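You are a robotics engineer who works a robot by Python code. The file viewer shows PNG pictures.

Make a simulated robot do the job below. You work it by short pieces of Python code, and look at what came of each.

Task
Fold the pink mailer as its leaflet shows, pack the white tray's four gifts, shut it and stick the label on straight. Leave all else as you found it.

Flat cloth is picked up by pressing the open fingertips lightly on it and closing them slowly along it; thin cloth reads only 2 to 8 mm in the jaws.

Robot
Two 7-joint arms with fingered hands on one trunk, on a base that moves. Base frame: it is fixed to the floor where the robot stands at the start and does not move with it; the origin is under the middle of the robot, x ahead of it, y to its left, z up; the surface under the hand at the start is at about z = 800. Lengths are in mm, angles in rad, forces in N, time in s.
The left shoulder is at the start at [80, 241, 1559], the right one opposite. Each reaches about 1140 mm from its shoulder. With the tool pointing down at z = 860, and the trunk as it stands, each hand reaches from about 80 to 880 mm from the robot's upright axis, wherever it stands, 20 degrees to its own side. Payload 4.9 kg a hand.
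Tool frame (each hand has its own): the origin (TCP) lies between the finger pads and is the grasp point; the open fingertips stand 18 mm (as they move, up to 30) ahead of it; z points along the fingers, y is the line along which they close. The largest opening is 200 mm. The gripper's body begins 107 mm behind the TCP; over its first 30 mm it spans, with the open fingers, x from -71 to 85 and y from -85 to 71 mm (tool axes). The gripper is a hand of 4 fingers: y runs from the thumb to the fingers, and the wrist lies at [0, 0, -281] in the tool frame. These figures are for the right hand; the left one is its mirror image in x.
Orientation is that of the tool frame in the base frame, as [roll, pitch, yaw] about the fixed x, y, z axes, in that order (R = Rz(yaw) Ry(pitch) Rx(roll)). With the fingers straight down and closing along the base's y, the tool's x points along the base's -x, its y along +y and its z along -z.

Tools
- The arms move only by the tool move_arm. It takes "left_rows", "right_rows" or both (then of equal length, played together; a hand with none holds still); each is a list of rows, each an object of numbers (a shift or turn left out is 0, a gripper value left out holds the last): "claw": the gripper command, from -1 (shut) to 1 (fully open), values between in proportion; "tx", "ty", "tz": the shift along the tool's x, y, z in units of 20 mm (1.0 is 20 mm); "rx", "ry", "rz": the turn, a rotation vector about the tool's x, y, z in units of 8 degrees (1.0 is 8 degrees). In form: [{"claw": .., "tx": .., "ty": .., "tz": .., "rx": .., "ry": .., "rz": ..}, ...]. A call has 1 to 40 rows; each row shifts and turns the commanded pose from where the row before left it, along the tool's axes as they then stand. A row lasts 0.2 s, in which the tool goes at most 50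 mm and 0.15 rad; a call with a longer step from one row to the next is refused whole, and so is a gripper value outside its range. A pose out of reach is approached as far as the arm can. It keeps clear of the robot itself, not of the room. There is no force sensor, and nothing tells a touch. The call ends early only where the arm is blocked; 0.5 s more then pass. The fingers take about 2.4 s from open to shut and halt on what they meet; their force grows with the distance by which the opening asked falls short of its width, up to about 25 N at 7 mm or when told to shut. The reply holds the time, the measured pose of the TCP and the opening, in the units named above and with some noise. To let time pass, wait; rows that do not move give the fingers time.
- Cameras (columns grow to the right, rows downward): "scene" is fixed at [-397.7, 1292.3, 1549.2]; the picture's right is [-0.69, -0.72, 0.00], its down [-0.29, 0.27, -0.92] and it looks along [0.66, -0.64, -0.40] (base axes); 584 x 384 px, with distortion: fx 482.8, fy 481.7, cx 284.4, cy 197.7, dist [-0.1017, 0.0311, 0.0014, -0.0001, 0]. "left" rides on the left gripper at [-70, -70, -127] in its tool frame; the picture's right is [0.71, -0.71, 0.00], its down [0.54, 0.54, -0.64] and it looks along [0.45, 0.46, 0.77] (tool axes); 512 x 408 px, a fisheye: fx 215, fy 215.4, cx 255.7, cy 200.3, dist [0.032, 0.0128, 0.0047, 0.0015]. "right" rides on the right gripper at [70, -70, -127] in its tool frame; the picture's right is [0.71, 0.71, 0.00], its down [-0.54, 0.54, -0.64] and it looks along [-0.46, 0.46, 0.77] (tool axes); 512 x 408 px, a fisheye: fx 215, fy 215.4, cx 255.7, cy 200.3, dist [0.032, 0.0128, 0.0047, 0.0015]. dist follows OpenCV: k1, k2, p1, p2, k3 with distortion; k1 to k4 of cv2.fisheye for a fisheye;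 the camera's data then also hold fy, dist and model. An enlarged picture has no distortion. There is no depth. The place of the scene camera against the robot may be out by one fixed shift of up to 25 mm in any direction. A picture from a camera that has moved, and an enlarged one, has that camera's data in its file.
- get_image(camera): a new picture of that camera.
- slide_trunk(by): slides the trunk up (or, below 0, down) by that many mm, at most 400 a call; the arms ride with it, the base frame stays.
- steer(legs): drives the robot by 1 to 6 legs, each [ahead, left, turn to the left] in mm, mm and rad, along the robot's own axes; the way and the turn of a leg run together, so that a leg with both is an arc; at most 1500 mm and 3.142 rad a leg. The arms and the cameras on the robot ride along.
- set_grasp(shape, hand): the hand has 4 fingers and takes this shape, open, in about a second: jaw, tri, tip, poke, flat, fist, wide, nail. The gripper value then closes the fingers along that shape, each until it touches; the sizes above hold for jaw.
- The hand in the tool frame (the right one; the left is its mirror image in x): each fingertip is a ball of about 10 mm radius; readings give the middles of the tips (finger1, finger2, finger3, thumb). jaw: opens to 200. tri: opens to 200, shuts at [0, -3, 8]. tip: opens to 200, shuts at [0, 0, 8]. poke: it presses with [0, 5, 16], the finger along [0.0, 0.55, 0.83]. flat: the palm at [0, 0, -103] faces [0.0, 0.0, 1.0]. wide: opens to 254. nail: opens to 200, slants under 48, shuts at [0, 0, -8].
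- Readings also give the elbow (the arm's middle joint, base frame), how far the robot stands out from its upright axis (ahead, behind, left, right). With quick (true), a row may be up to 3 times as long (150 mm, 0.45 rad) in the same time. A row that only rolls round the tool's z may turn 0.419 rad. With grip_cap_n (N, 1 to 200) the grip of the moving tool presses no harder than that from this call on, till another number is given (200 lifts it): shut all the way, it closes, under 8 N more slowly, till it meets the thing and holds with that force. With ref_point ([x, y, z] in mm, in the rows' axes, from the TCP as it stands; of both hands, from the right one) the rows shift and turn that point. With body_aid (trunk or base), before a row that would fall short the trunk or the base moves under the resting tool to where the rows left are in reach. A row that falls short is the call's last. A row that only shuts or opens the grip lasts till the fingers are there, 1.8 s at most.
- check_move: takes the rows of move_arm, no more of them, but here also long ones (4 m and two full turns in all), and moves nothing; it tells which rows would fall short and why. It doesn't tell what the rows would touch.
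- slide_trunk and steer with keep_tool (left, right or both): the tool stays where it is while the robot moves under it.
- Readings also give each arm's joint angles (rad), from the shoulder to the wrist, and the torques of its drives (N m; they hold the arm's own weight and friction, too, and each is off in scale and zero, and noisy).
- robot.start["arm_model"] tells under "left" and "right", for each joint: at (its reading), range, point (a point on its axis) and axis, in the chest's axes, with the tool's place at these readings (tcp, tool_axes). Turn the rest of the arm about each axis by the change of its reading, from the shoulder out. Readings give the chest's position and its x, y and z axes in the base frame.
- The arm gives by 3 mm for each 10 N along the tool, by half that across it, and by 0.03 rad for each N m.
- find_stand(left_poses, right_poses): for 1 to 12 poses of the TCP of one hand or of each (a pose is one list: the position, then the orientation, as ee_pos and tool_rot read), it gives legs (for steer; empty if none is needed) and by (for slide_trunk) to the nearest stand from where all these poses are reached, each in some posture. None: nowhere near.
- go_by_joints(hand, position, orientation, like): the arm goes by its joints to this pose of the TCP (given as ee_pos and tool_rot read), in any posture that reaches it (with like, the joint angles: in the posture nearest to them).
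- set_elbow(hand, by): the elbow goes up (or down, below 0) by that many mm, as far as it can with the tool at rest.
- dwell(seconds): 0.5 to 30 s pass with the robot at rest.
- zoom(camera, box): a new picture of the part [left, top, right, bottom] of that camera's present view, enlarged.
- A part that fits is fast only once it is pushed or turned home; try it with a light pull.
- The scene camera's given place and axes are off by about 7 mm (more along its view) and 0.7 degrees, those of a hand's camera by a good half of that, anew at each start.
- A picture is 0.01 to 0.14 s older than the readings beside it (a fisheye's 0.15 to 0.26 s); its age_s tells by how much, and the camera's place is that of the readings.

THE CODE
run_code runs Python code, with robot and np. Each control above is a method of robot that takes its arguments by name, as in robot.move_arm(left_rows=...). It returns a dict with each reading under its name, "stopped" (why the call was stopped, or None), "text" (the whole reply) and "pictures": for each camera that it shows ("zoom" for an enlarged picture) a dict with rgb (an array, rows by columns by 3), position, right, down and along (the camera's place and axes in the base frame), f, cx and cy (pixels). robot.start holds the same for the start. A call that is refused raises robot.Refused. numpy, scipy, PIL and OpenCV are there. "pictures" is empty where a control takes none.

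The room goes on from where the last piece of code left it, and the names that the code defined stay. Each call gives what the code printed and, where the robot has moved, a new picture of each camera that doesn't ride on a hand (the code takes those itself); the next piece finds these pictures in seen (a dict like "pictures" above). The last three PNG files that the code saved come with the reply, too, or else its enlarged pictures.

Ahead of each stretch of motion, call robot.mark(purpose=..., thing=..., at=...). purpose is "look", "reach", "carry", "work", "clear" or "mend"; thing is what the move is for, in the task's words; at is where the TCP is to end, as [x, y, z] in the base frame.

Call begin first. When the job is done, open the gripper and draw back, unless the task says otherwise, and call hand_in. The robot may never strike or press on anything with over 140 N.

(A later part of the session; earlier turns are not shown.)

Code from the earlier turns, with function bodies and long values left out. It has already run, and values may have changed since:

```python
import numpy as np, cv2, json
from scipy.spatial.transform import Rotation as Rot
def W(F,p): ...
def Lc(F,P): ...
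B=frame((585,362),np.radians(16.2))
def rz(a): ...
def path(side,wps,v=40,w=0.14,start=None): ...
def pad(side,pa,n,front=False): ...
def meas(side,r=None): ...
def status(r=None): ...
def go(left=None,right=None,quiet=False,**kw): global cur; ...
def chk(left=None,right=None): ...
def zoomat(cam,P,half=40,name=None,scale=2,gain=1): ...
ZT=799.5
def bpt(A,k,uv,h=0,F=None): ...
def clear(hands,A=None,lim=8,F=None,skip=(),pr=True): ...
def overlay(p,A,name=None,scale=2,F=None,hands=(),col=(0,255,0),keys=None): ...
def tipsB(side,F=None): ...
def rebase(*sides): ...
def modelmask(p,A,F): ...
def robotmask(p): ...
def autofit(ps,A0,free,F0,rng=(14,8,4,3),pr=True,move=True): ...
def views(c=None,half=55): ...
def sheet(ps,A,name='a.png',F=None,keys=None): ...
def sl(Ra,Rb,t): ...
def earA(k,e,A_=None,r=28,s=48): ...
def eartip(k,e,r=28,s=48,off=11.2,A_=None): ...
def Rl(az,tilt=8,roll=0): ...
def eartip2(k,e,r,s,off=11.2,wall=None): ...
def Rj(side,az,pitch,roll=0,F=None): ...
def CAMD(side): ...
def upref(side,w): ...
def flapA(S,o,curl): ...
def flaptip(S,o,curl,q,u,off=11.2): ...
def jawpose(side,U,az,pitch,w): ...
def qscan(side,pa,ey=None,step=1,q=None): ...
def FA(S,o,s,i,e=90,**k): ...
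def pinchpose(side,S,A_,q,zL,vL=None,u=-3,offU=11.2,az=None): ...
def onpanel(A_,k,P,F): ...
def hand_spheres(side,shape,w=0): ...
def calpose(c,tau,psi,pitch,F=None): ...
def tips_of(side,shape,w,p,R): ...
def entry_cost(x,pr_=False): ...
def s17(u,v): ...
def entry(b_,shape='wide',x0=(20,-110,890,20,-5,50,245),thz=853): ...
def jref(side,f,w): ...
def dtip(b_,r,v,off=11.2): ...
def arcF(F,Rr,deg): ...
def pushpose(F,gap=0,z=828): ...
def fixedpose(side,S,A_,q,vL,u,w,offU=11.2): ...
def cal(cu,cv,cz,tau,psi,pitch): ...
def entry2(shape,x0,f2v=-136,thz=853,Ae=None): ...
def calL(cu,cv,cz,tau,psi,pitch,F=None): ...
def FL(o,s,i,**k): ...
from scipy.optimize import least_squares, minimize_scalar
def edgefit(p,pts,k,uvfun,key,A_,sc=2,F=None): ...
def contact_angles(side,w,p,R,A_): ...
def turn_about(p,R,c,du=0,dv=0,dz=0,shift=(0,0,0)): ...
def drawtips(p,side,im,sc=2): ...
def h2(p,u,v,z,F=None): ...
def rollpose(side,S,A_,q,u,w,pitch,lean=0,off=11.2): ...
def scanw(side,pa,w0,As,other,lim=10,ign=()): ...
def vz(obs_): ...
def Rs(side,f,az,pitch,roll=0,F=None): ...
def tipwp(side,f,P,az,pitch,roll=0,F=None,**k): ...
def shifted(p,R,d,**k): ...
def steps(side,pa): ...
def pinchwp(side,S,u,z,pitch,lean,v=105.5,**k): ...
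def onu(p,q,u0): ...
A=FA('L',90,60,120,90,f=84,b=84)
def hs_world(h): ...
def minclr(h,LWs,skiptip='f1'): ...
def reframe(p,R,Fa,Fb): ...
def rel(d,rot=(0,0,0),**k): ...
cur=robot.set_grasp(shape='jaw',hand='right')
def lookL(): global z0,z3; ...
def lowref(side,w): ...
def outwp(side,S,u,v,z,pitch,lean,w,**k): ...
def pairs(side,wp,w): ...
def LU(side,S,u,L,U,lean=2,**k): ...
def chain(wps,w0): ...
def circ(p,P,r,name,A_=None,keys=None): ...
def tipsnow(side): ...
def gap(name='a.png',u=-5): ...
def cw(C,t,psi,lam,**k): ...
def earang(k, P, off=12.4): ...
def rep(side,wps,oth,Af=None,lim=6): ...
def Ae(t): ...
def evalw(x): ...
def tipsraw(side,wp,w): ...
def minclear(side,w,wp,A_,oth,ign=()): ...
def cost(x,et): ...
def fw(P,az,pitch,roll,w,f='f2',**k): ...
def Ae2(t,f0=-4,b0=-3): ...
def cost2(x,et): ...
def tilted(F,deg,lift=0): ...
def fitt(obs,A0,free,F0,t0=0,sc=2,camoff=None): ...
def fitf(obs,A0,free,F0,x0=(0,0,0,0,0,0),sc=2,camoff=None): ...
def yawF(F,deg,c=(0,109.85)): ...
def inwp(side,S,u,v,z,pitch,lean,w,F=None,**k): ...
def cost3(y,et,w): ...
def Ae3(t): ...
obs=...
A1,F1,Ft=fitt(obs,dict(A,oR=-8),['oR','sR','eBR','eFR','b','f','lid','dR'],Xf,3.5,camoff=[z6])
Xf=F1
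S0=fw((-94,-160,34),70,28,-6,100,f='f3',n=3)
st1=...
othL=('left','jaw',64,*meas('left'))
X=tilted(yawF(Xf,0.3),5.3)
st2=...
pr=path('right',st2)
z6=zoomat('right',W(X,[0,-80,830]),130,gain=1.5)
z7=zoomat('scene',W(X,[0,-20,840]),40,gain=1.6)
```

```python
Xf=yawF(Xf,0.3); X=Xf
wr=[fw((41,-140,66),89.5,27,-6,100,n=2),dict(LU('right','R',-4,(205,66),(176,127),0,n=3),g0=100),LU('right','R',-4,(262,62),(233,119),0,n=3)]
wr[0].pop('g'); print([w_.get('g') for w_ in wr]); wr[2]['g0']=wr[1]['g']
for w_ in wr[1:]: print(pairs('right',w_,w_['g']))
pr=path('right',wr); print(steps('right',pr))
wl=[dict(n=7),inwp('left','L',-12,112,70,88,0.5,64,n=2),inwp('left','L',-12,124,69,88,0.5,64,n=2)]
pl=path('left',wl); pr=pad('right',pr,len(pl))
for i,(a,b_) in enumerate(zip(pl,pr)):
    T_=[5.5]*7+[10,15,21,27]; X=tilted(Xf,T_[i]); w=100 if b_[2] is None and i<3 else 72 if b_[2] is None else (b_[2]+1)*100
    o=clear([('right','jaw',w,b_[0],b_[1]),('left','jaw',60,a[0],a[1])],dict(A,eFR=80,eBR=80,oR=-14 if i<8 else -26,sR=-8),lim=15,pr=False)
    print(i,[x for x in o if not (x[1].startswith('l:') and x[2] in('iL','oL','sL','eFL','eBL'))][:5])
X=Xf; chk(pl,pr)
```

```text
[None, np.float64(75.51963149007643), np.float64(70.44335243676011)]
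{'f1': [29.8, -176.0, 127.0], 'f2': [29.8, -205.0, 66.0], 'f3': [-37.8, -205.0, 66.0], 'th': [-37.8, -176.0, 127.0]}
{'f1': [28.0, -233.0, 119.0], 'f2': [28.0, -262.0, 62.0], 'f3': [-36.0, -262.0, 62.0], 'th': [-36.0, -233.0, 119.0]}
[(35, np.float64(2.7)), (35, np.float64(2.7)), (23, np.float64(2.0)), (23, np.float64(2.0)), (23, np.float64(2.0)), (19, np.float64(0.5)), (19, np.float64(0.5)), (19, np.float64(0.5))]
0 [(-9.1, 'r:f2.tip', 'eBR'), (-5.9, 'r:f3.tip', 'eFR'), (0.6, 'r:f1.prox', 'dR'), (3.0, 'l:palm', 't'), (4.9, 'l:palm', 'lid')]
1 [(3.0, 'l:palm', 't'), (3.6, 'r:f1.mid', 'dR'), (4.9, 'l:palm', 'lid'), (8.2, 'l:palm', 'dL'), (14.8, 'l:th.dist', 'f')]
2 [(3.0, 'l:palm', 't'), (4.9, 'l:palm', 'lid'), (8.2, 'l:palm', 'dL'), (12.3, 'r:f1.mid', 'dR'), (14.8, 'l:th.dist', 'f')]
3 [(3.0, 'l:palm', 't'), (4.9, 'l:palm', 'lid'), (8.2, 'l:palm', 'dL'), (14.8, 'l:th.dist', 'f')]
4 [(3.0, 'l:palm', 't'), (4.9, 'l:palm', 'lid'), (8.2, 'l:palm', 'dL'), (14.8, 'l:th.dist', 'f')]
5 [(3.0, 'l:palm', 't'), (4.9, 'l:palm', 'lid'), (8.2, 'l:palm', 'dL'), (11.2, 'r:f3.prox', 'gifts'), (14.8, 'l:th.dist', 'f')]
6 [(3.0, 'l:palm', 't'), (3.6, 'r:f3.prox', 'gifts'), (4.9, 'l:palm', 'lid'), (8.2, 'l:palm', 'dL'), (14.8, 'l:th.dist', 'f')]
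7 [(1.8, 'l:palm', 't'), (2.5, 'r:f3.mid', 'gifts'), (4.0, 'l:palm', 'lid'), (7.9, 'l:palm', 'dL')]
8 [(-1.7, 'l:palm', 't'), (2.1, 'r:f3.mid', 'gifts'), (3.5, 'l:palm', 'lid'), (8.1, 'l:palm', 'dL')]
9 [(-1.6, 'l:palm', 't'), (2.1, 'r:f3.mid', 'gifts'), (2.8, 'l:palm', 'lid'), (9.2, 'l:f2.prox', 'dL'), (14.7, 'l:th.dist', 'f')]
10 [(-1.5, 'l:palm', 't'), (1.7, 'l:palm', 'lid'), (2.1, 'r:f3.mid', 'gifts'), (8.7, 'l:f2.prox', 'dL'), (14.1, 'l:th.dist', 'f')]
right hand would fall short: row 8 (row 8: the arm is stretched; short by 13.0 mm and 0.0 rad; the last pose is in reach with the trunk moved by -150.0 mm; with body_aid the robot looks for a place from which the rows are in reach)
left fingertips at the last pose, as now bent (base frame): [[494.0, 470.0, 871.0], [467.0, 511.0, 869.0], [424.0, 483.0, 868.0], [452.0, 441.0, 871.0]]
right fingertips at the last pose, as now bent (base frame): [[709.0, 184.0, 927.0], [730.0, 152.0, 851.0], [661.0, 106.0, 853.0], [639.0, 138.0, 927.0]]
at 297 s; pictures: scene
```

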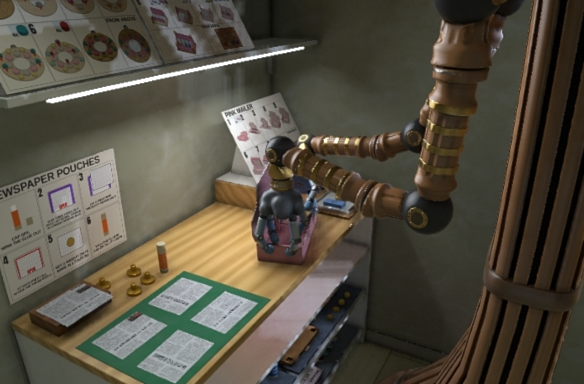

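```python
for s in('left','right'): print([ (np.round(j['range'],2).tolist()) for j in robot.start['arm_model'][s]['joints']] if 'joints' in robot.start['arm_model'][s] else robot.start['arm_model'][s].keys())
def pose6(wp): return [float(x) for x in np.r_[wp['p'],Rot.from_matrix(wp['R']).as_euler('xyz')]]
X=Xf
RP=[LU('right','R',-4,(262,62),(233,119),0),LU('right','R',-4,(205,65),(176,122),0),LU('right','R',-4,(148,43),(128,103),0),LU('right','R',-6,(121,45),(90,100),0),LU('right','R',-6,(121,19),(90,20),2)]
LP=[inwp('left','L',-12,124,69,88,0.5,64),inwp('left','L',-12,94,68,88,0.5,64)]
r=robot.find_stand(left_poses=[pose6(w_) for w_ in LP],right_poses=[pose6(w_) for w_ in RP]); print(r['text'])
for w_ in RP:
    wr_=w_['p']-281*w_['R'][:,2]; print(Lc(B,wr_).round(),np.linalg.norm(Lc(B,wr_)-[-535,-252,1559]).round())
print(cur['left_joint angles'],cur['right_joint angles'])
```

```text
dict_keys(['at', 'range', 'point', 'axis', 'slides', 'tcp', 'tool_axes'])
dict_keys(['at', 'range', 'point', 'axis', 'slides', 'tcp', 'tool_axes'])
legs: [[75.0, 0.0, 0.0]]
by: -200.0
[ 110. -483. 1021.] 871.0
[  93. -429. 1024.] 844.0
[  82. -394.  964.] 869.0
[  64. -342. 1014.] 815.0
[ -16. -113. 1108.] 701.0
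[1.23, -0.04, -1.401, 1.799, 0.0, -1.763, 1.244] [-0.075, 0.318, 0.192, 1.119, 0.876, -1.817, 0.332]
at 297 s; pictures: scene
```

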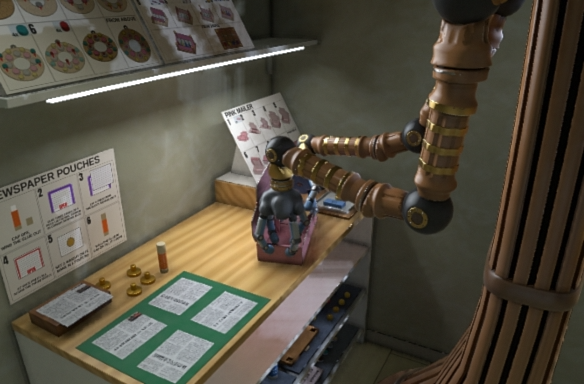

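```python
M=robot.start['arm_model']
for s in('left','right'): print(np.round(M[s]['range'],2).tolist())
def fk(side,q,chest=None):
    m=M[side]; T=np.eye(4)
    for a0,a,pt,ax in zip(m['at'],q,m['point'],m['axis']):
        Rm=Rot.from_rotvec(np.array(ax)*(a-a0)).as_matrix(); Hm=np.eye(4); Hm[:3,:3]=Rm; Hm[:3,3]=np.array(pt)-Rm@pt; T=T@Hm
    Tt=np.eye(4); Tt[:3,:3]=np.array(m['tool_axes']).T; Tt[:3,3]=m['tcp']; T=T@Tt
    c=np.array(cur['chest position'])+(0 if chest is None else chest); Rc=np.array(cur['chest axes']).T
    return c+Rc@T[:3,3],Rc@T[:3,:3]
for s in('left','right'):
    p,R=fk(s,cur[s+'_joint angles']); print((p-meas(s)[0]).round(1),np.degrees(Rot.from_matrix(R.T@meas(s)[1]).magnitude()).round(2))
def ik(side,p,R,q0=None,chest=None):
    q0=np.array(q0 if q0 is not None else cur[side+'_joint angles']); rg=np.array(M[side]['range'])
    def f(q):
        a,b=fk(side,q,chest); return np.r_[a-p,300*Rot.from_matrix(b@R.T).as_rotvec(),2*(q-q0)]
    s=least_squares(f,np.clip(q0,rg[:,0]+.06,rg[:,1]-.06),bounds=(rg[:,0]+.05,rg[:,1]-.05)); return s.x,np.linalg.norm(s.fun[:6])
for dz in(-60,-100):
    for s,PP in(('right',RP),('left',LP)):
        for w_ in PP: q,e=ik(s,w_['p'],w_['R'],chest=[0,0,dz]); print(dz,s,q.round(2),round(e,1))
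```

```text
[[-1.87, 1.87], [-1.15, 2.16], [-2.57, 2.57], [0.03, 2.57], [-2.86, 2.86], [-2.01, 2.01], [-3.0, 3.0]]
[[-1.87, 1.87], [-1.15, 2.16], [-2.57, 2.57], [0.03, 2.57], [-2.86, 2.86], [-2.01, 2.01], [-3.0, 3.0]]
[-1.8 -3.8  0.2] 0.14
[-1.  -3.7  2.4] 0.22
-60 right [ 0.41  0.62 -0.17  0.73  1.03 -1.96  0.28] 0.0
-60 right [ 0.34  0.5  -0.14  0.93  1.05 -1.96  0.4 ] 0.0
-60 right [ 0.16  0.5   0.11  0.77  1.01 -1.96  0.3 ] 0.0
-60 right [-0.01  0.37  0.23  1.11  0.88 -1.94  0.44] 0.0
-60 right [-0.24  0.19 -0.03  1.58  0.04 -1.74  0.77] 0.0
-60 left [ 1.22  0.02 -1.4   1.92  0.05 -1.9   1.27] 0.0
-60 left [ 1.03  0.12 -1.34  1.89  0.15 -1.88  1.44] 0.0
-100 right [ 0.55  0.6  -0.44  0.9   1.24 -1.96  0.43] 0.0
-100 right [ 0.47  0.49 -0.36  1.07  1.2  -1.96  0.53] 0.0
-100 right [ 0.3   0.46 -0.15  0.95  1.2  -1.96  0.45] 0.0
-100 right [ 0.13  0.35  0.01  1.23  1.01 -1.96  0.56] 0.0
-100 right [-0.24  0.2  -0.04  1.66  0.04 -1.83  0.77] 0.0
-100 left [ 1.2   0.24 -1.54  1.99  0.29 -1.96  1.54] 0.1
-100 left [ 1.01  0.22 -1.38  1.96  0.26 -1.96  1.56] 0.0
at 297 s; pictures: none, as the robot has not moved
```

```python
def ikm(side,p,R,chest):
    q0=np.array(cur[side+'_joint angles']); rg=np.array(M[side]['range'])
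    def f(q):
        a,b=fk(side,q,chest); return np.r_[a-p,300*Rot.from_matrix(b@R.T).as_rotvec(),.5*(q-q0)]
    s=least_squares(f,np.clip(q0,rg[:,0]+.02,rg[:,1]-.02),bounds=(rg[:,0]+.01,rg[:,1]-.01)); return s.x,np.linalg.norm(s.fun[:6])
for d in([0,0,-50],[70,0,0],[60,-120,0],[30,-150,-40]):
    ch=B['R']@np.array(d,float); print(d)
    for s,PP in(('right',RP),('left',LP)):
        for w_ in PP: q,e=ikm(s,w_['p'],w_['R'],ch); print('  ',s,q.round(2),round(e,1))
```

```text
[0, 0, -50]
   right [ 0.28  0.63  0.14  0.67  0.78 -2.    0.19] 0.0
   right [ 0.21  0.5   0.11  0.89  0.89 -2.    0.33] 0.0
   right [ 0.11  0.52  0.24  0.72  0.91 -1.96  0.24] 0.0
   right [-0.    0.38  0.22  1.07  0.87 -1.93  0.41] 0.0
   right [-0.24  0.19 -0.03  1.55  0.04 -1.71  0.77] 0.0
   left [ 1.24 -0.01 -1.39  1.9   0.02 -1.88  1.24] 0.0
   left [ 1.05  0.11 -1.35  1.87  0.14 -1.86  1.43] 0.0
[70, 0, 0]
   right [ 0.37  0.45  0.01  0.85  0.86 -2.    0.18] 0.0
   right [ 0.23  0.34  0.11  1.02  0.88 -2.    0.28] 0.0
   right [ 0.1   0.37  0.26  0.84  0.91 -1.96  0.19] 0.0
   right [-0.02  0.23  0.23  1.16  0.88 -1.9   0.36] 0.0
   right [-0.29  0.03 -0.02  1.62  0.03 -1.62  0.8 ] 0.0
   left [ 1.01 -0.35 -0.92  1.95 -0.25 -1.72  0.92] 0.0
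   left [ 1.01 -0.33 -1.    1.92 -0.24 -1.72  1.01] 0.0
[60, -120, 0]
   right [ 0.04  0.38  0.23  0.96  0.86 -1.91  0.31] 0.0
   right [-0.06  0.31  0.22  1.07  0.93 -1.86  0.4 ] 0.0
   right [-0.11  0.34  0.24  0.87  1.03 -1.79  0.31] 0.0
   right [-0.19  0.23  0.17  1.15  0.97 -1.7   0.49] 0.0
   right [-0.42  0.17 -0.13  1.46  0.04 -1.59  1.03] 0.0
   left [ 1.19 -0.28 -0.86  1.94 -0.18 -1.75  0.7 ] 0.0
   left [ 1.17 -0.28 -0.9   1.93 -0.18 -1.74  0.77] 0.0
[30, -150, -40]
   right [-0.01  0.42  0.23  1.    0.9  -1.91  0.41] 0.0
   right [-0.11  0.36  0.22  1.1   0.96 -1.86  0.5 ] 0.0
   right [-0.16  0.38  0.24  0.92  1.06 -1.79  0.41] 0.0
   right [-0.23  0.29  0.17  1.17  0.98 -1.71  0.58] 0.0
   right [-0.43  0.26 -0.14  1.43  0.06 -1.65  1.06] 0.0
   left [ 1.32 -0.15 -1.02  1.95 -0.09 -1.86  0.76] 0.0
   left [ 1.3  -0.14 -1.07  1.94 -0.09 -1.86  0.83] 0.0
at 297 s; pictures: none, as the robot has not moved
```

```python
wr=[fw((41,-135,62),89.5,27,-6,100,n=2),dict(LU('right','R',-4,(185,68),(156,127),0,n=3),g0=100)]
wr[0].pop('g'); pr=path('right',wr)
robot.mark(purpose='clear',thing='pink mailer: right ears',at=[float(x) for x in pr[-1][0]])
go(None,pr,quiet=True)
robot.mark(purpose='reach',thing='pink mailer: right side flap (step closer)',at=[float(x) for x in pr[-1][0]])
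cur=robot.steer(legs=[[60,-120,0]],keep_tool='both'); status(); print(cur['text'][-330:])
X=tilted(Xf,5.5); print(tipsB('left'))
z7=zoomat('scene',W(X,[0,-20,840]),40,gain=1.6); overlay(z7,dict(A,eFR=80,eBR=80),'a.png',F=X,hands=[('left','jaw',54,*meas('left')),('right','jaw',74,*meas('right'))])
z6=zoomat('right',W(X,[0,-110,830]),130,gain=1.5); overlay(z6,dict(A,eFR=80,eBR=80),'b.png',F=X)
```

```text
t 302.1 stopped: None
left B [-83.2 126.8 881.3] err [1.6 2.2 7.3] [-0.8 -0.2 -0.1] w 64.2 tips [[-36.0, 0.4, 5.4], [0.4, 41.3, 8.3], [40.9, -0.2, 7.9], [0.0, -37.3, 5.5]] 
    q [1.143, -0.274, -0.864, 1.955, -0.161, -1.761, 0.745] tq [-0.7, -2.04, -0.5, 4.22, -0.63, 0.68, 0.41] elbow [-483.    6. 1121.]
right B [  15.6 -168.2  900.6] err [1.9 1.8 0.1] [ 0.3 -0.1  0.5] w 73.3 tips [[45.6, 0.0, 7.5], [0.5, 45.3, 7.8], [-46.0, 0.3, 7.6], [-0.1, -45.9, 8.1]] 
    q [-0.096, 0.29, 0.232, 1.103, 0.958, -1.854, 0.417] tq [0.67, 22.79, 0.78, 13.29, 0.87, -0.75, 0.16] elbow [-308. -363. 1144.]
 22.79, 0.78, 13.29, 0.87, -0.75, 0.16]
right_elbow: [390.5, -72.1, 1144.5]
trunk travel left (down, up): [-576.0, 264.0]
robot x, y, heading: [93.1, 85.3, 0.283]
stands out: [700.0, 300.0, 344.0, 337.0]
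chest position: [93.6, 82.8, 1558.1]
chest axes: [[0.9607, 0.2774, -0.0017], [-0.2774, 0.9607, 0.0004], [0.0017, 0.0001, 1.0]]
[[ 15.7 101.4 876.9]
 [ 19.4 156.1 876.6]
 [-38.6 155.9 876.5]
 [-36.4 100.6 876.3]]
at 302 s; pictures: scene, a.png, b.png
```

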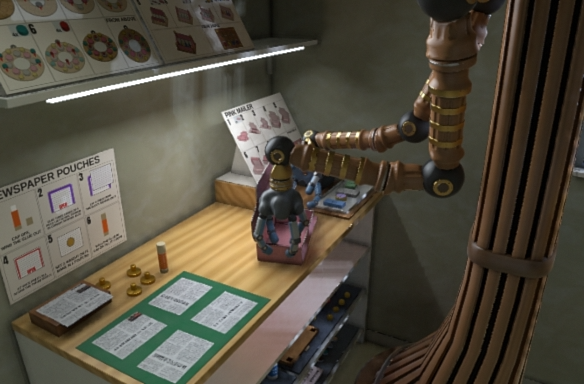

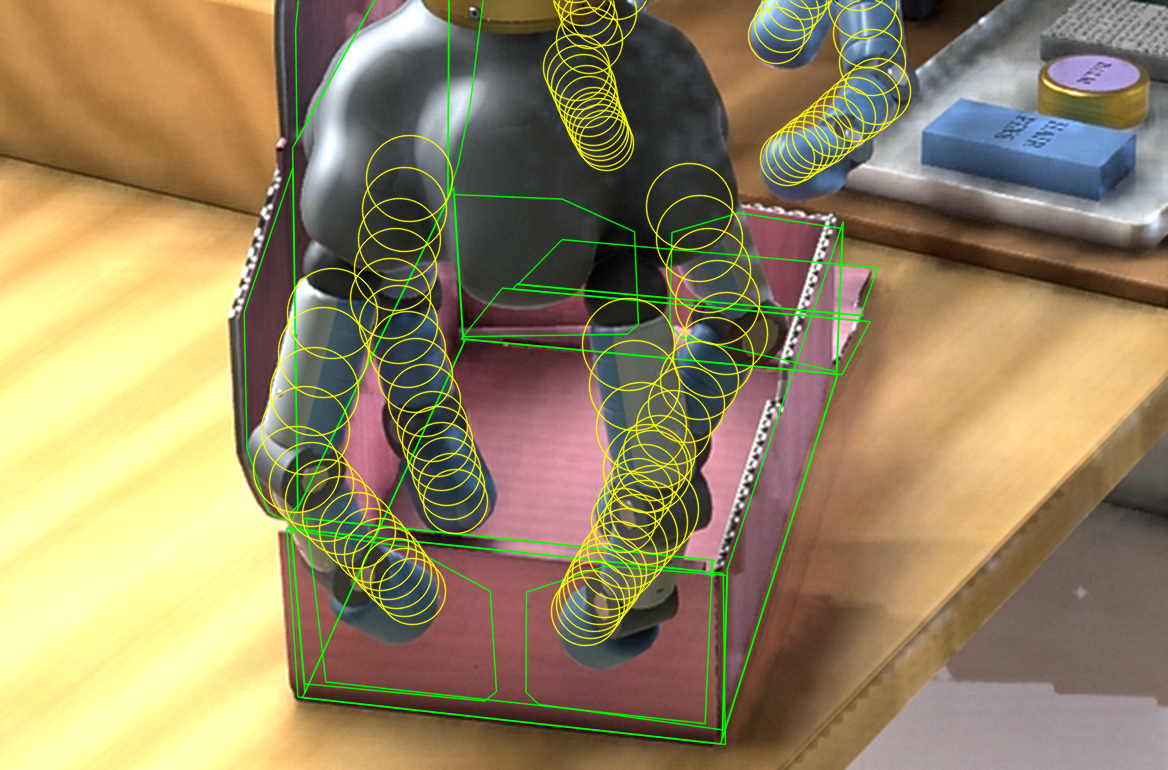

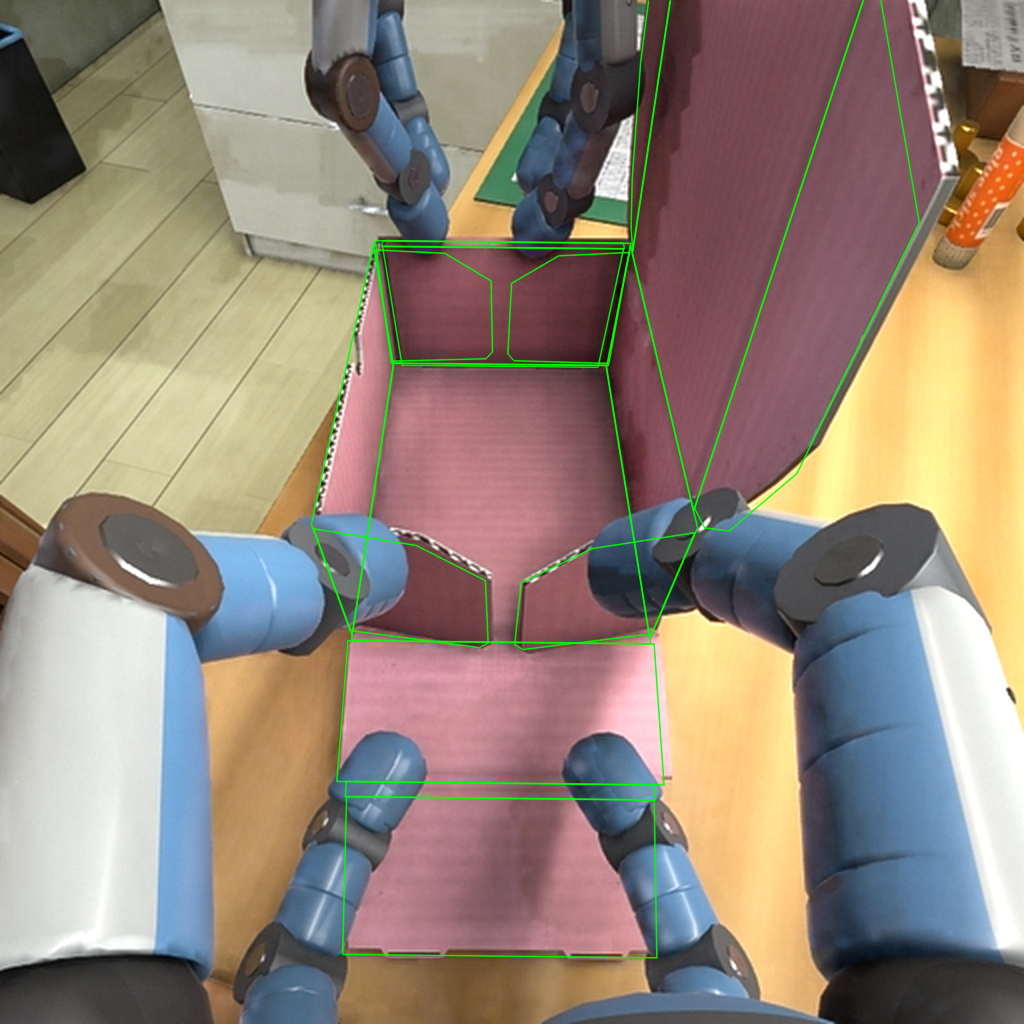

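```python
X=Xf
wr=[LU('right','R',-4,(256,63),(227,121),0,n=3)]; wr[0]['g0']=75
pr=path('right',wr)
wl=[dict(n=2),inwp('left','L',-13,111,70,88,0.5,64,n=2),inwp('left','L',-13,122,69,88,0.5,64,n=2)]
pl=path('left',wl); pr=pad('right',pr,len(pl)); chk(pl,pr)
robot.mark(purpose='work',thing='pink mailer: tip it to get under the right side flap',at=[float(x) for x in pr[-1][0]])
go(pl,pr); X=tilted(Xf,26); A.update(eFR=79,eBR=79,oR=-24,sR=-8); print(tipsB('left'))
z7=zoomat('scene',W(Xf,[0,-20,860]),40,gain=1.6); overlay(z7,A,'a.png',F=X)
z6=zoomat('right',W(X,[0,-110,810]),130,gain=1.5); overlay(z6,A,'b.png',F=X)
```

```text
every row is in reach
left fingertips at the last pose, as now bent (base frame): [[496.0, 467.0, 878.0], [468.0, 515.0, 873.0], [419.0, 483.0, 873.0], [452.0, 439.0, 877.0]]
right fingertips at the last pose, as now bent (base frame): [[701.0, 182.0, 921.0], [717.0, 158.0, 862.0], [663.0, 122.0, 862.0], [647.0, 146.0, 920.0]]
t 303.7 stopped: None
left B [-89.1 143.9 883.1] err [2.3 1.3 7.6] [-0.8 -0.2 -0.1] w 65.4 tips [[-42.5, 0.7, 7.8], [0.4, 41.3, 8.3], [40.9, -0.2, 7.9], [0.6, -42.2, 8.2]] 
    q [1.145, -0.281, -0.82, 1.974, -0.155, -1.768, 0.707] tq [-1.17, 0.54, -1.51, 11.74, -0.06, -0.15, 0.32] elbow [-488.   13. 1118.]
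right B [  36.5 -235.8  895.7] err [2.  2.  0.6] [ 0.5 -0.1  0.4] w 72.0 tips [[45.6, 0.0, 7.5], [0.5, 45.3, 7.8], [-46.0, 0.3, 7.6], [-0.1, -45.9, 8.1]] 
    q [0.03, 0.372, 0.243, 0.976, 0.873, -1.922, 0.305] tq [0.66, 25.05, 0.78, 13.12, 0.89, -1.01, 0.23] elbow [-272. -388. 1156.]
[[ 20.1  87.3 874.8]
 [ 18.6 141.8 897.5]
 [-39.4 141.3 897.2]
 [-40.7  87.9 874.1]]
at 304 s; pictures: scene, a.png, b.png
```

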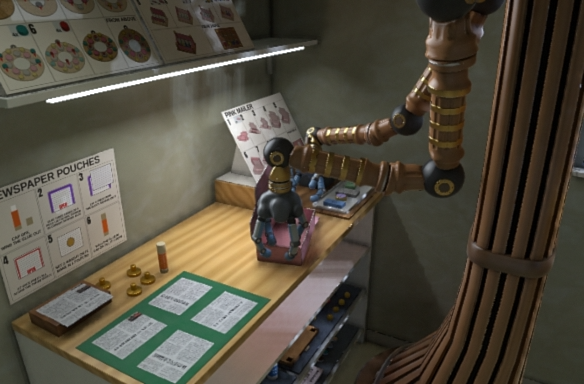

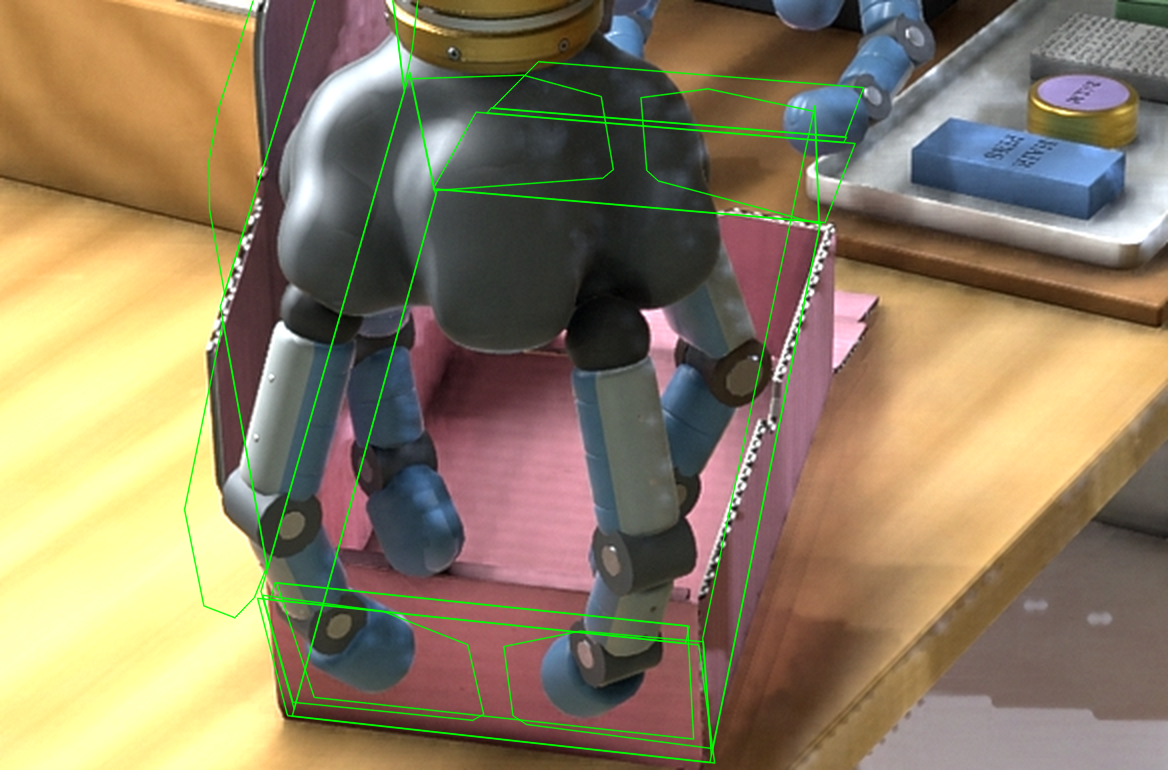

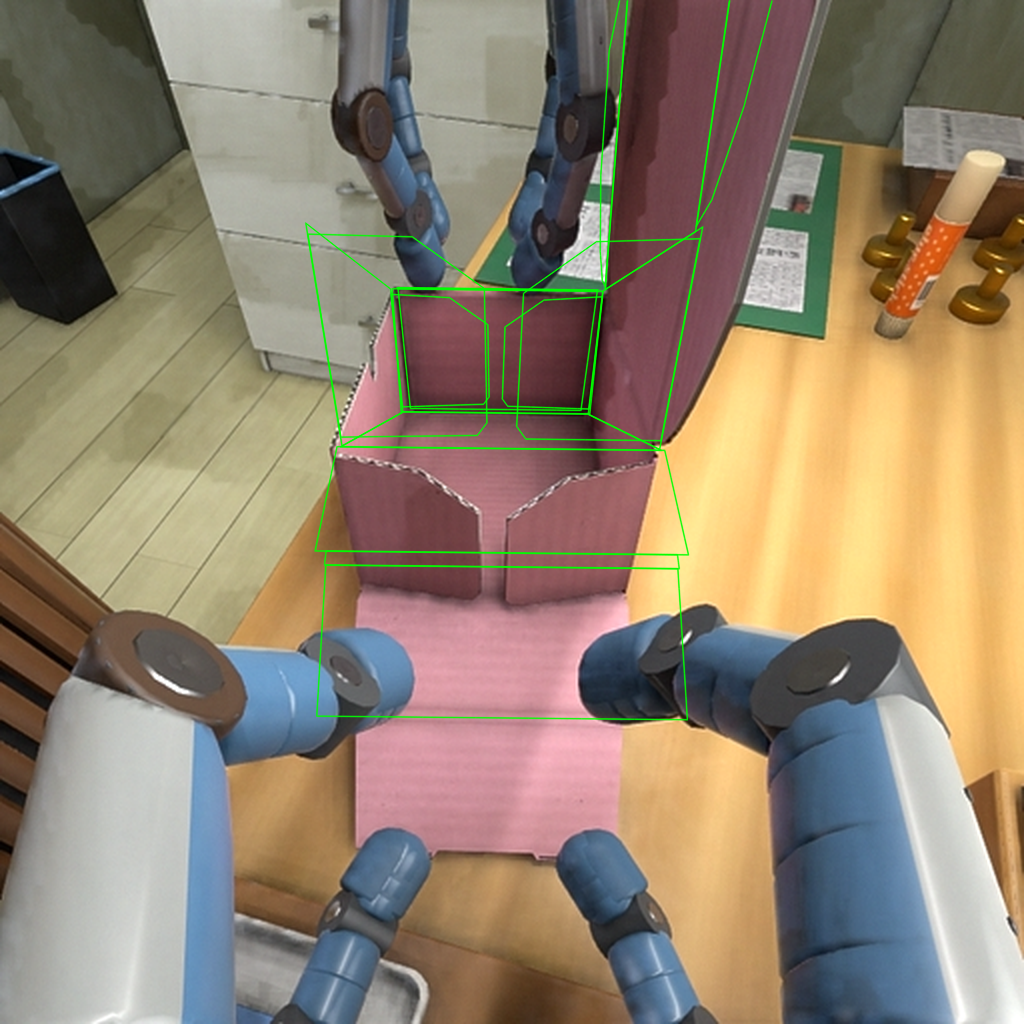

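```python
rebase('left','right')
obs=[(z6,(335,455),'f',(-129.5,-106,0)),(z6,(657,456),'b',(129.5,-106,0)),(z6,(358,592),'base',(-68,-108.7)),(z6,(626,595),'base',(68,-108.7)),(z6,(356,850),'iR',(-60.5,-239.3)),(z6,(618,855),'iR',(60.5,-239.3)),
 (z6,(480,512),'eFR',(-111,-167.5,0)),(z6,(508,519),'eBR',(111,-167.5,0)),(z7,(286,716),'base',(68,108.7,0)),(z7,(829,228),'f',(-129.5,-106,0)),(z7,(699,601),'oL',(-68,172,-1)),(z7,(878,297),'iR',(-60.5,-239.3)),(z7,(210,350),'dL',(233,151,0))]
A1,F1,Ft=fitt(obs,A,['oR','sR','eBR','eFR','b','f','lid'],Xf,9,camoff=[z6])
overlay(z7,A1,'a.png',F=Ft); overlay(z6,A1,'b.png',F=Ft); print(tipsB('left',F1),tipsB('left',Ft))
```

```text
shift [-0.7  2.5 -0.9] tilt 7.9 cam [-0.2 -0.7 -3.9] {'oR': -20.8, 'sR': -1.4, 'eBR': 77.8, 'eFR': 81.3, 'b': 90.3, 'f': 89.8, 'lid': -0.0} res [1.  1.2 0.6 1.  0.8 0.4 0.8 0.3 1.  1.  1.6 0.8 0.4]
[[ 18.9 120.4 877. ]
 [ 16.4 179.3 873.6]
 [-41.6 177.7 873.5]
 [-41.9 119.6 876.1]] [[ 18.9 109.6 877.7]
 [ 16.4 168.4 882.4]
 [-41.6 166.9 882.2]
 [-41.9 109.  876.7]]
at 304 s; pictures: a.png, b.png
```

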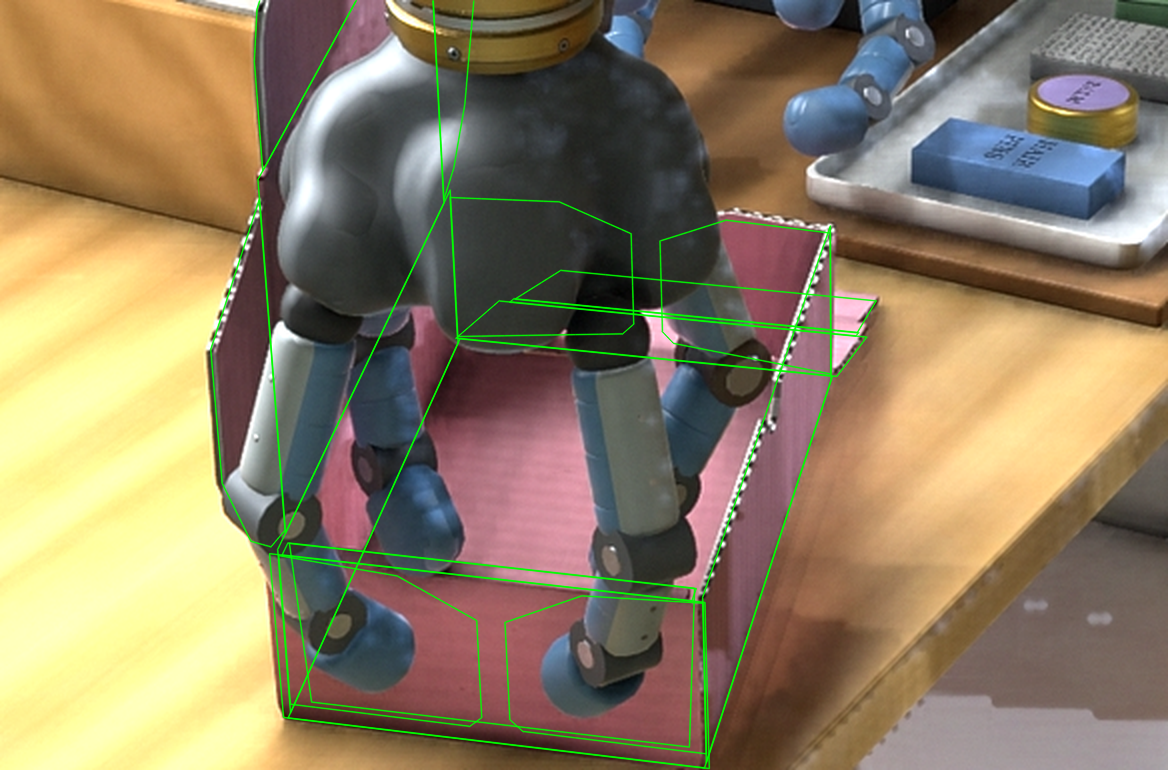

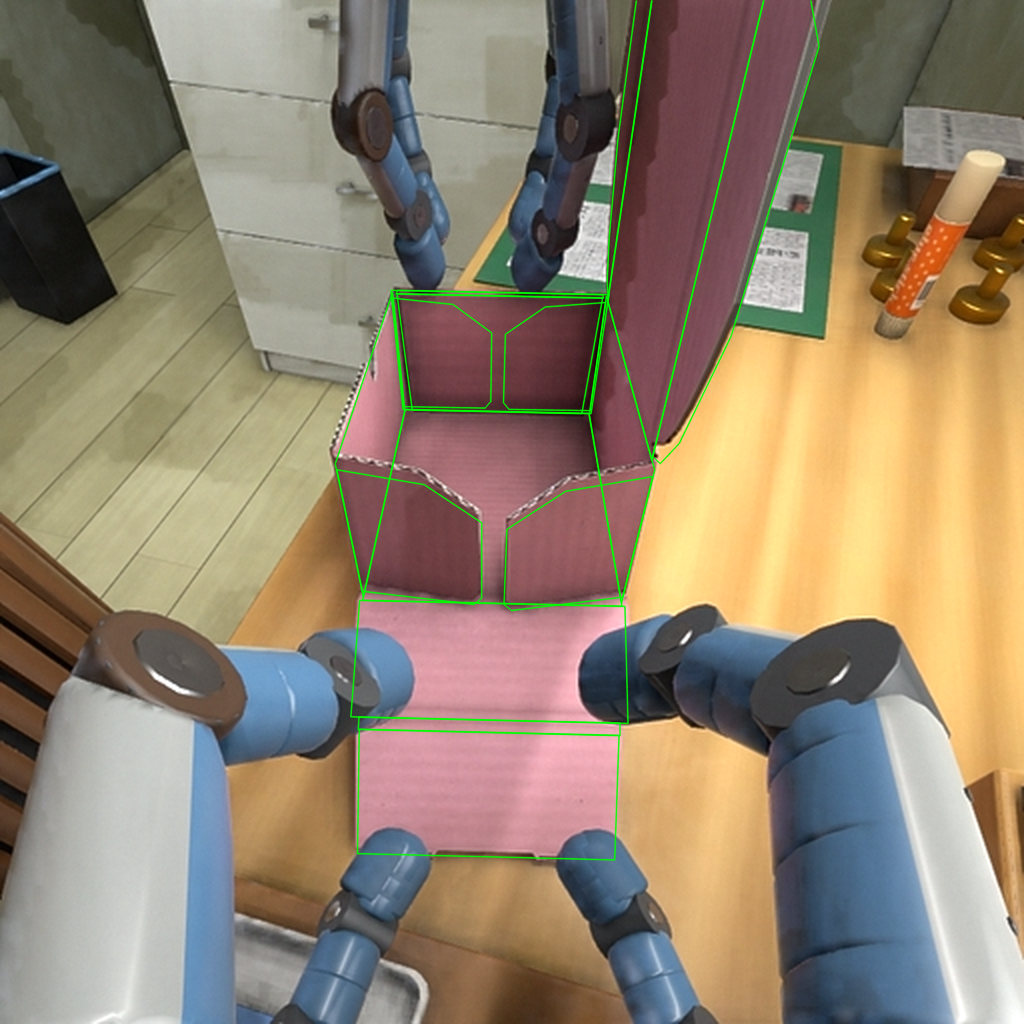

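```python
Xf=F1; X=Xf; A.update(A1); A.update(lid=1,f=89.5,b=89.5)
wl=[inwp('left','L',-12,113,80,88,0.5,64,n=1),inwp('left','L',-12,112,71.5,88,0.5,64,n=2),inwp('left','L',-12,119,70.5,88,0.5,64,n=2),inwp('left','L',-12,127,68.5,88,0.5,64,n=2)]
pl=path('left',wl); go(pl,None); X=tilted(Xf,26); A.update(oR=-27,sR=-8); print(tipsB('left'))
z7=zoomat('scene',W(Xf,[0,-20,860]),40,gain=1.6); overlay(z7,A,'a.png',F=X)
z6=zoomat('right',W(X,[0,-110,810]),130,gain=1.5); overlay(z6,A,'b.png',F=X)
```

```text
t 305.6 stopped: None
left B [-92.4 151.8 879.4] err [-1.5  1.1  4.4] [-0.7  0.1 -0.2] w 63.5 tips [[-41.0, 0.3, 7.8], [0.4, 41.3, 8.3], [40.9, -0.2, 7.9], [0.5, -40.5, 8.1]] 
    q [1.14, -0.267, -0.805, 1.96, -0.147, -1.77, 0.682] tq [-2.95, -3.84, -1.44, 5.97, 0.49, 0.23, 0.44] elbow [-482.   20. 1122.]
right B [  36.1 -235.6  895.7] err [-0.4  0.2  0. ] [-0.   0.  -0.1] w 72.0 tips [[45.6, 0.0, 7.5], [0.5, 45.3, 7.8], [-46.0, 0.3, 7.6], [-0.1, -45.9, 8.1]] 
    q [0.031, 0.375, 0.243, 0.969, 0.873, -1.92, 0.304] tq [0.66, 24.74, 0.68, 13.22, 0.87, -1.0, 0.22] elbow [-271. -388. 1156.]
[[ 16.   95.  874.1]
 [ 15.9 148.7 896.7]
 [-42.1 148.1 896.7]
 [-42.2  95.8 873.9]]
at 306 s; pictures: scene, a.png, b.png
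```

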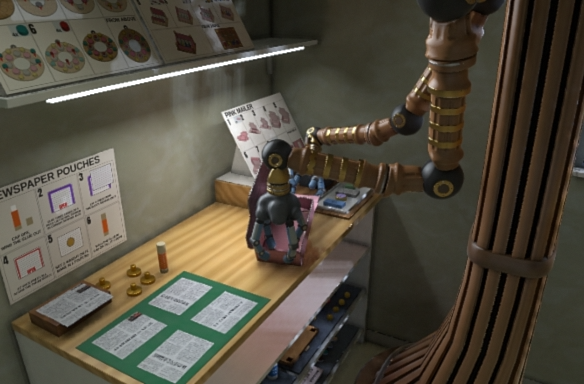

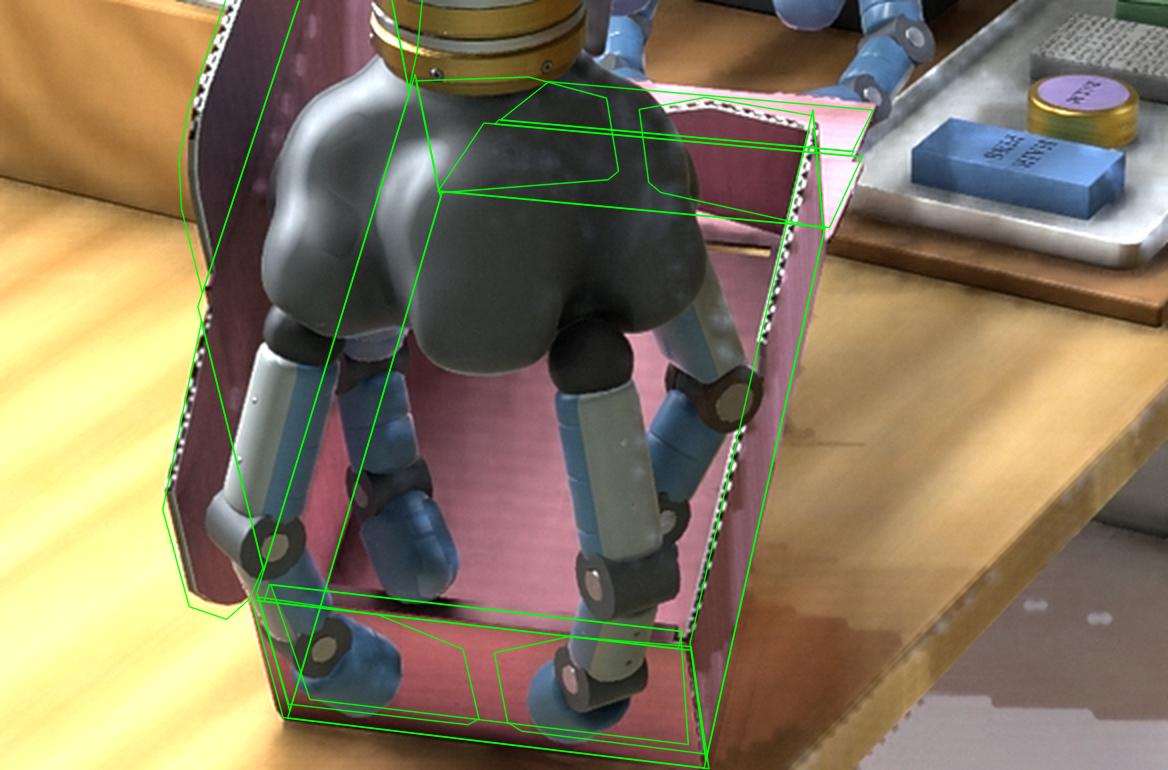

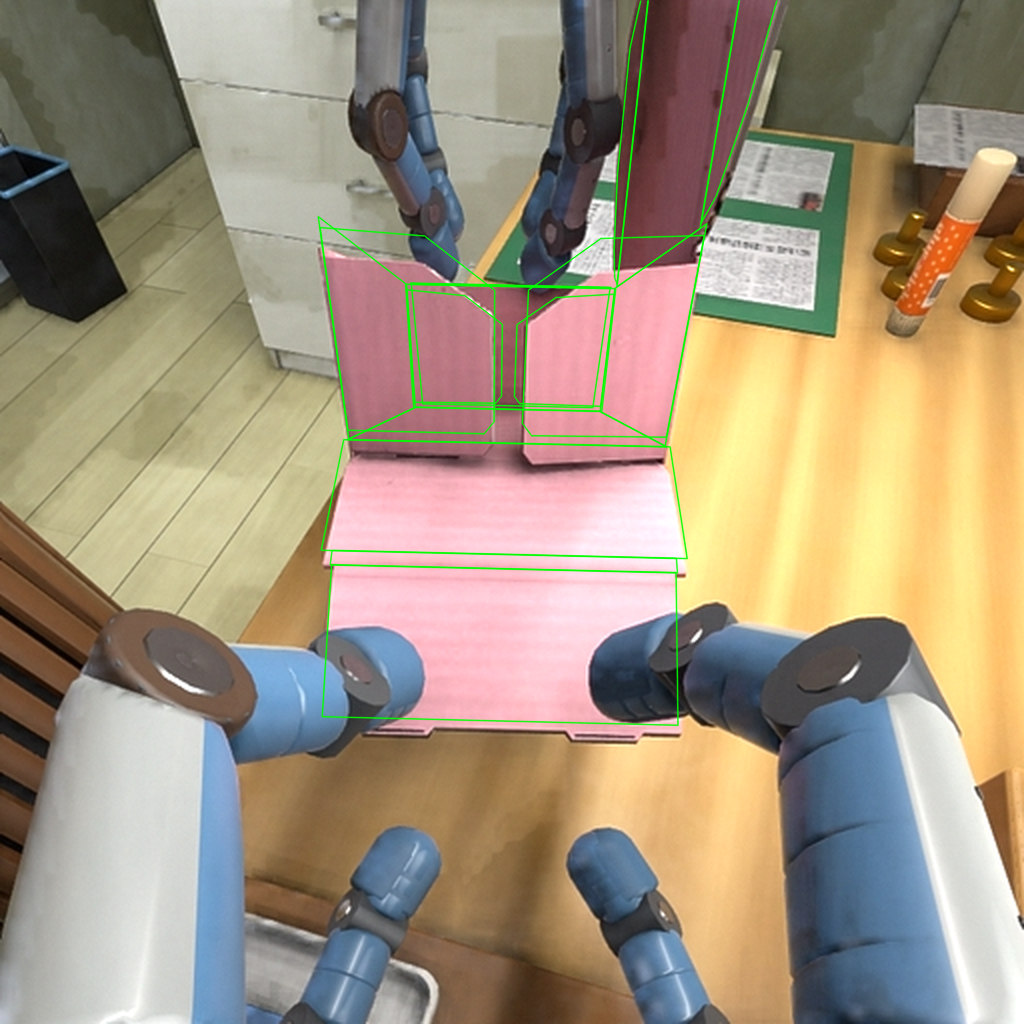

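```python
obs=[(z6,(321,250),'f',(-129.5,-106,0)),(z6,(699,258),'b',(129.5,-106,0)),(z6,(350,456),'base',(-68,-108.7)),(z6,(665,463),'base',(68,-108.7)),(z6,(324,566),'oR',(-68,-172)),(z6,(685,574),'oR',(68,-172)),(z6,(681,732),'iR',(60.5,-239.3)),
 (z6,(494,316),'eFR',(-111,-167.5,0)),(z6,(527,322),'eBR',(111,-167.5,0)),(z7,(280,717),'base',(68,108.7,0)),(z7,(813,126),'f',(-129.5,-106,0)),(z7,(684,641),'oL',(-68,172,-1)),(z7,(876,103),'iR',(-60.5,-239.3)),(z7,(171,490),'dL',(233,151,0)),(z7,(770,253),'base',(-48.5,-102))]
A1,F1,Ft=fitt(obs,A,['oR','sR','eBR','eFR','b','f','lid'],Xf,24,camoff=[z6])
for k,uv in [('base',(0,-108.7)),('oR',(0,-172)),('iR',(0,-242.3))]: print(k,(Lc(F1,bpt(A1,k,uv,0,Ft))-[0,0,ZT]).round(1))
print(tipsB('left',F1),tipsB('left',Ft),tipsB('right',F1))
```

```text
shift [ 0.8  0.8 -0.3] tilt 23.6 cam [-0.2 -0.9 -0.8] {'oR': -23.7, 'sR': -3.1, 'eBR': 77.4, 'eFR': 80.9, 'b': 90.3, 'f': 88.9, 'lid': 1.5} res [0.8 0.8 1.  1.1 0.4 0.6 0.8 0.5 0.5 0.6 1.3 1.7 0.4 0.8 0.6]
base [ -0.  -89.9  88.7]
oR [  -0.  -153.2   88.6]
iR [  -0.  -223.4   84.7]
[[ 14.5 128.4 873. ]
 [ 14.2 186.6 869.9]
 [-43.8 185.8 870.1]
 [-43.7 128.8 872.5]] [[ 14.5  97.4 874.3]
 [ 14.2 152.  894.7]
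 [-43.8 151.2 894.6]
 [-43.7  98.  874. ]] [[  35.  -228.5  921.5]
 [  36.1 -256.4  864. ]
 [ -28.5 -258.8  862.8]
 [ -29.8 -229.6  921.1]]
at 306 s; pictures: none, as the robot has not moved
```

```python
Xf=F1; X=Xf; A.update(A1)
def LUr(u,L,pitch,w,lean=0,**k):
    return outwp('right','R',u,L[0],L[1],pitch,lean,w,**k)
wr=[LUr(-4,(204,67),26,72,n=3),LUr(-4,(203,72),26,72,n=4),LUr(-5,(191,84),25,72,n=2),LUr(-6,(176,96),23,72,n=2)]
wl=[dict(n=3),inwp('left','L',-13,112,68,88,0.5,64,n=2),inwp('left','L',-13,97,67.5,88,0.5,64,n=3)]
pr=path('right',wr); pl=pad('left',path('left',wl),len(pr)); print(steps('right',pr))
for w_ in wr: print(pairs('right',w_,72))
clear([('right','jaw',72,*pr[-1][:2])],dict(A,oR=58,sR=5),lim=15); chk(pl,pr)
robot.mark(purpose='work',thing='pink mailer: right side wall up',at=[float(x) for x in pr[-1][0]])
go(pl,pr); A.update(oR=57,sR=8,iR=0); print(tipsB('left'),tipsB('right'))
z7=zoomat('scene',W(Xf,[0,-20,860]),40,gain=1.6); overlay(z7,A,'a.png',F=X)
z6=zoomat('right',W(X,[0,-130,850]),150,gain=1.5); overlay(z6,A,'b.png',F=X)
```

```text
[(18, np.float64(0.6)), (18, np.float64(0.6)), (18, np.float64(0.6)), (1, np.float64(0.0)), (1, np.float64(0.0)), (1, np.float64(0.0)), (1, np.float64(0.0)), (8, np.float64(0.5)), (8, np.float64(0.5)), (9, np.float64(1.0)), (9, np.float64(1.0))]
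{'f1': [28.5, -175.5, 125.5], 'f2': [28.5, -204.0, 67.0], 'f3': [-36.5, -204.0, 67.0], 'th': [-36.5, -175.5, 125.5]}
{'f1': [28.5, -174.5, 130.5], 'f2': [28.5, -203.0, 72.0], 'f3': [-36.5, -203.0, 72.0], 'th': [-36.5, -174.5, 130.5]}
{'f1': [27.5, -163.5, 143.0], 'f2': [27.5, -191.0, 84.0], 'f3': [-37.5, -191.0, 84.0], 'th': [-37.5, -163.5, 143.0]}
{'f1': [26.5, -150.6, 155.9], 'f2': [26.5, -176.0, 96.0], 'f3': [-38.5, -176.0, 96.0], 'th': [-38.5, -150.6, 155.9]}
[(0.2, 'r:f2.tip', 'iR')]
every row is in reach
left fingertips at the last pose, as now bent (base frame): [[510.0, 448.0, 866.0], [481.0, 497.0, 864.0], [432.0, 466.0, 864.0], [462.0, 417.0, 866.0]]
right fingertips at the last pose, as now bent (base frame): [[652.0, 243.0, 954.0], [666.0, 221.0, 895.0], [611.0, 187.0, 895.0], [597.0, 209.0, 954.0]]
t 308.5 stopped: None
left B [-84.3 124.2 882.8] err [-1.8  1.4  8.8] [-1.1 -0.2 -0.1] w 62.7 tips [[-41.3, -1.3, 8.6], [0.4, 41.3, 8.3], [40.9, -0.2, 7.9], [0.5, -40.5, 8.1]] 
    q [1.121, -0.265, -0.853, 1.957, -0.148, -1.77, 0.745] tq [-2.35, -6.81, -0.66, 0.34, 0.38, -0.1, 0.37] elbow [-483.   16. 1121.]
right B [   5.  -161.   928.5] err [-0.3  0.6 -0.1] [-0.3 -0.1  0.2] w 71.4 tips [[45.6, 0.0, 7.5], [0.0, 44.4, 8.1], [-46.5, 0.0, 9.0], [-0.1, -45.9, 8.1]] 
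    q [-0.119, 0.241, 0.246, 1.208, 1.035, -1.871, 0.501] tq [0.71, 22.1, 1.06, 13.8, 1.41, -0.72, 0.14] elbow [-330. -365. 1137.]
[[ 13.9  98.2 876.1]
 [ 14.6 157.7 873.1]
 [-43.4 157.1 873.1]
 [-43.4 100.1 876. ]] [[  26.  -150.3  955.2]
 [  25.2 -174.9  896.5]
 [ -39.  -174.8  894.7]
 [ -38.8 -149.8  955. ]]
at 308 s; pictures: scene, a.png, b.png
```

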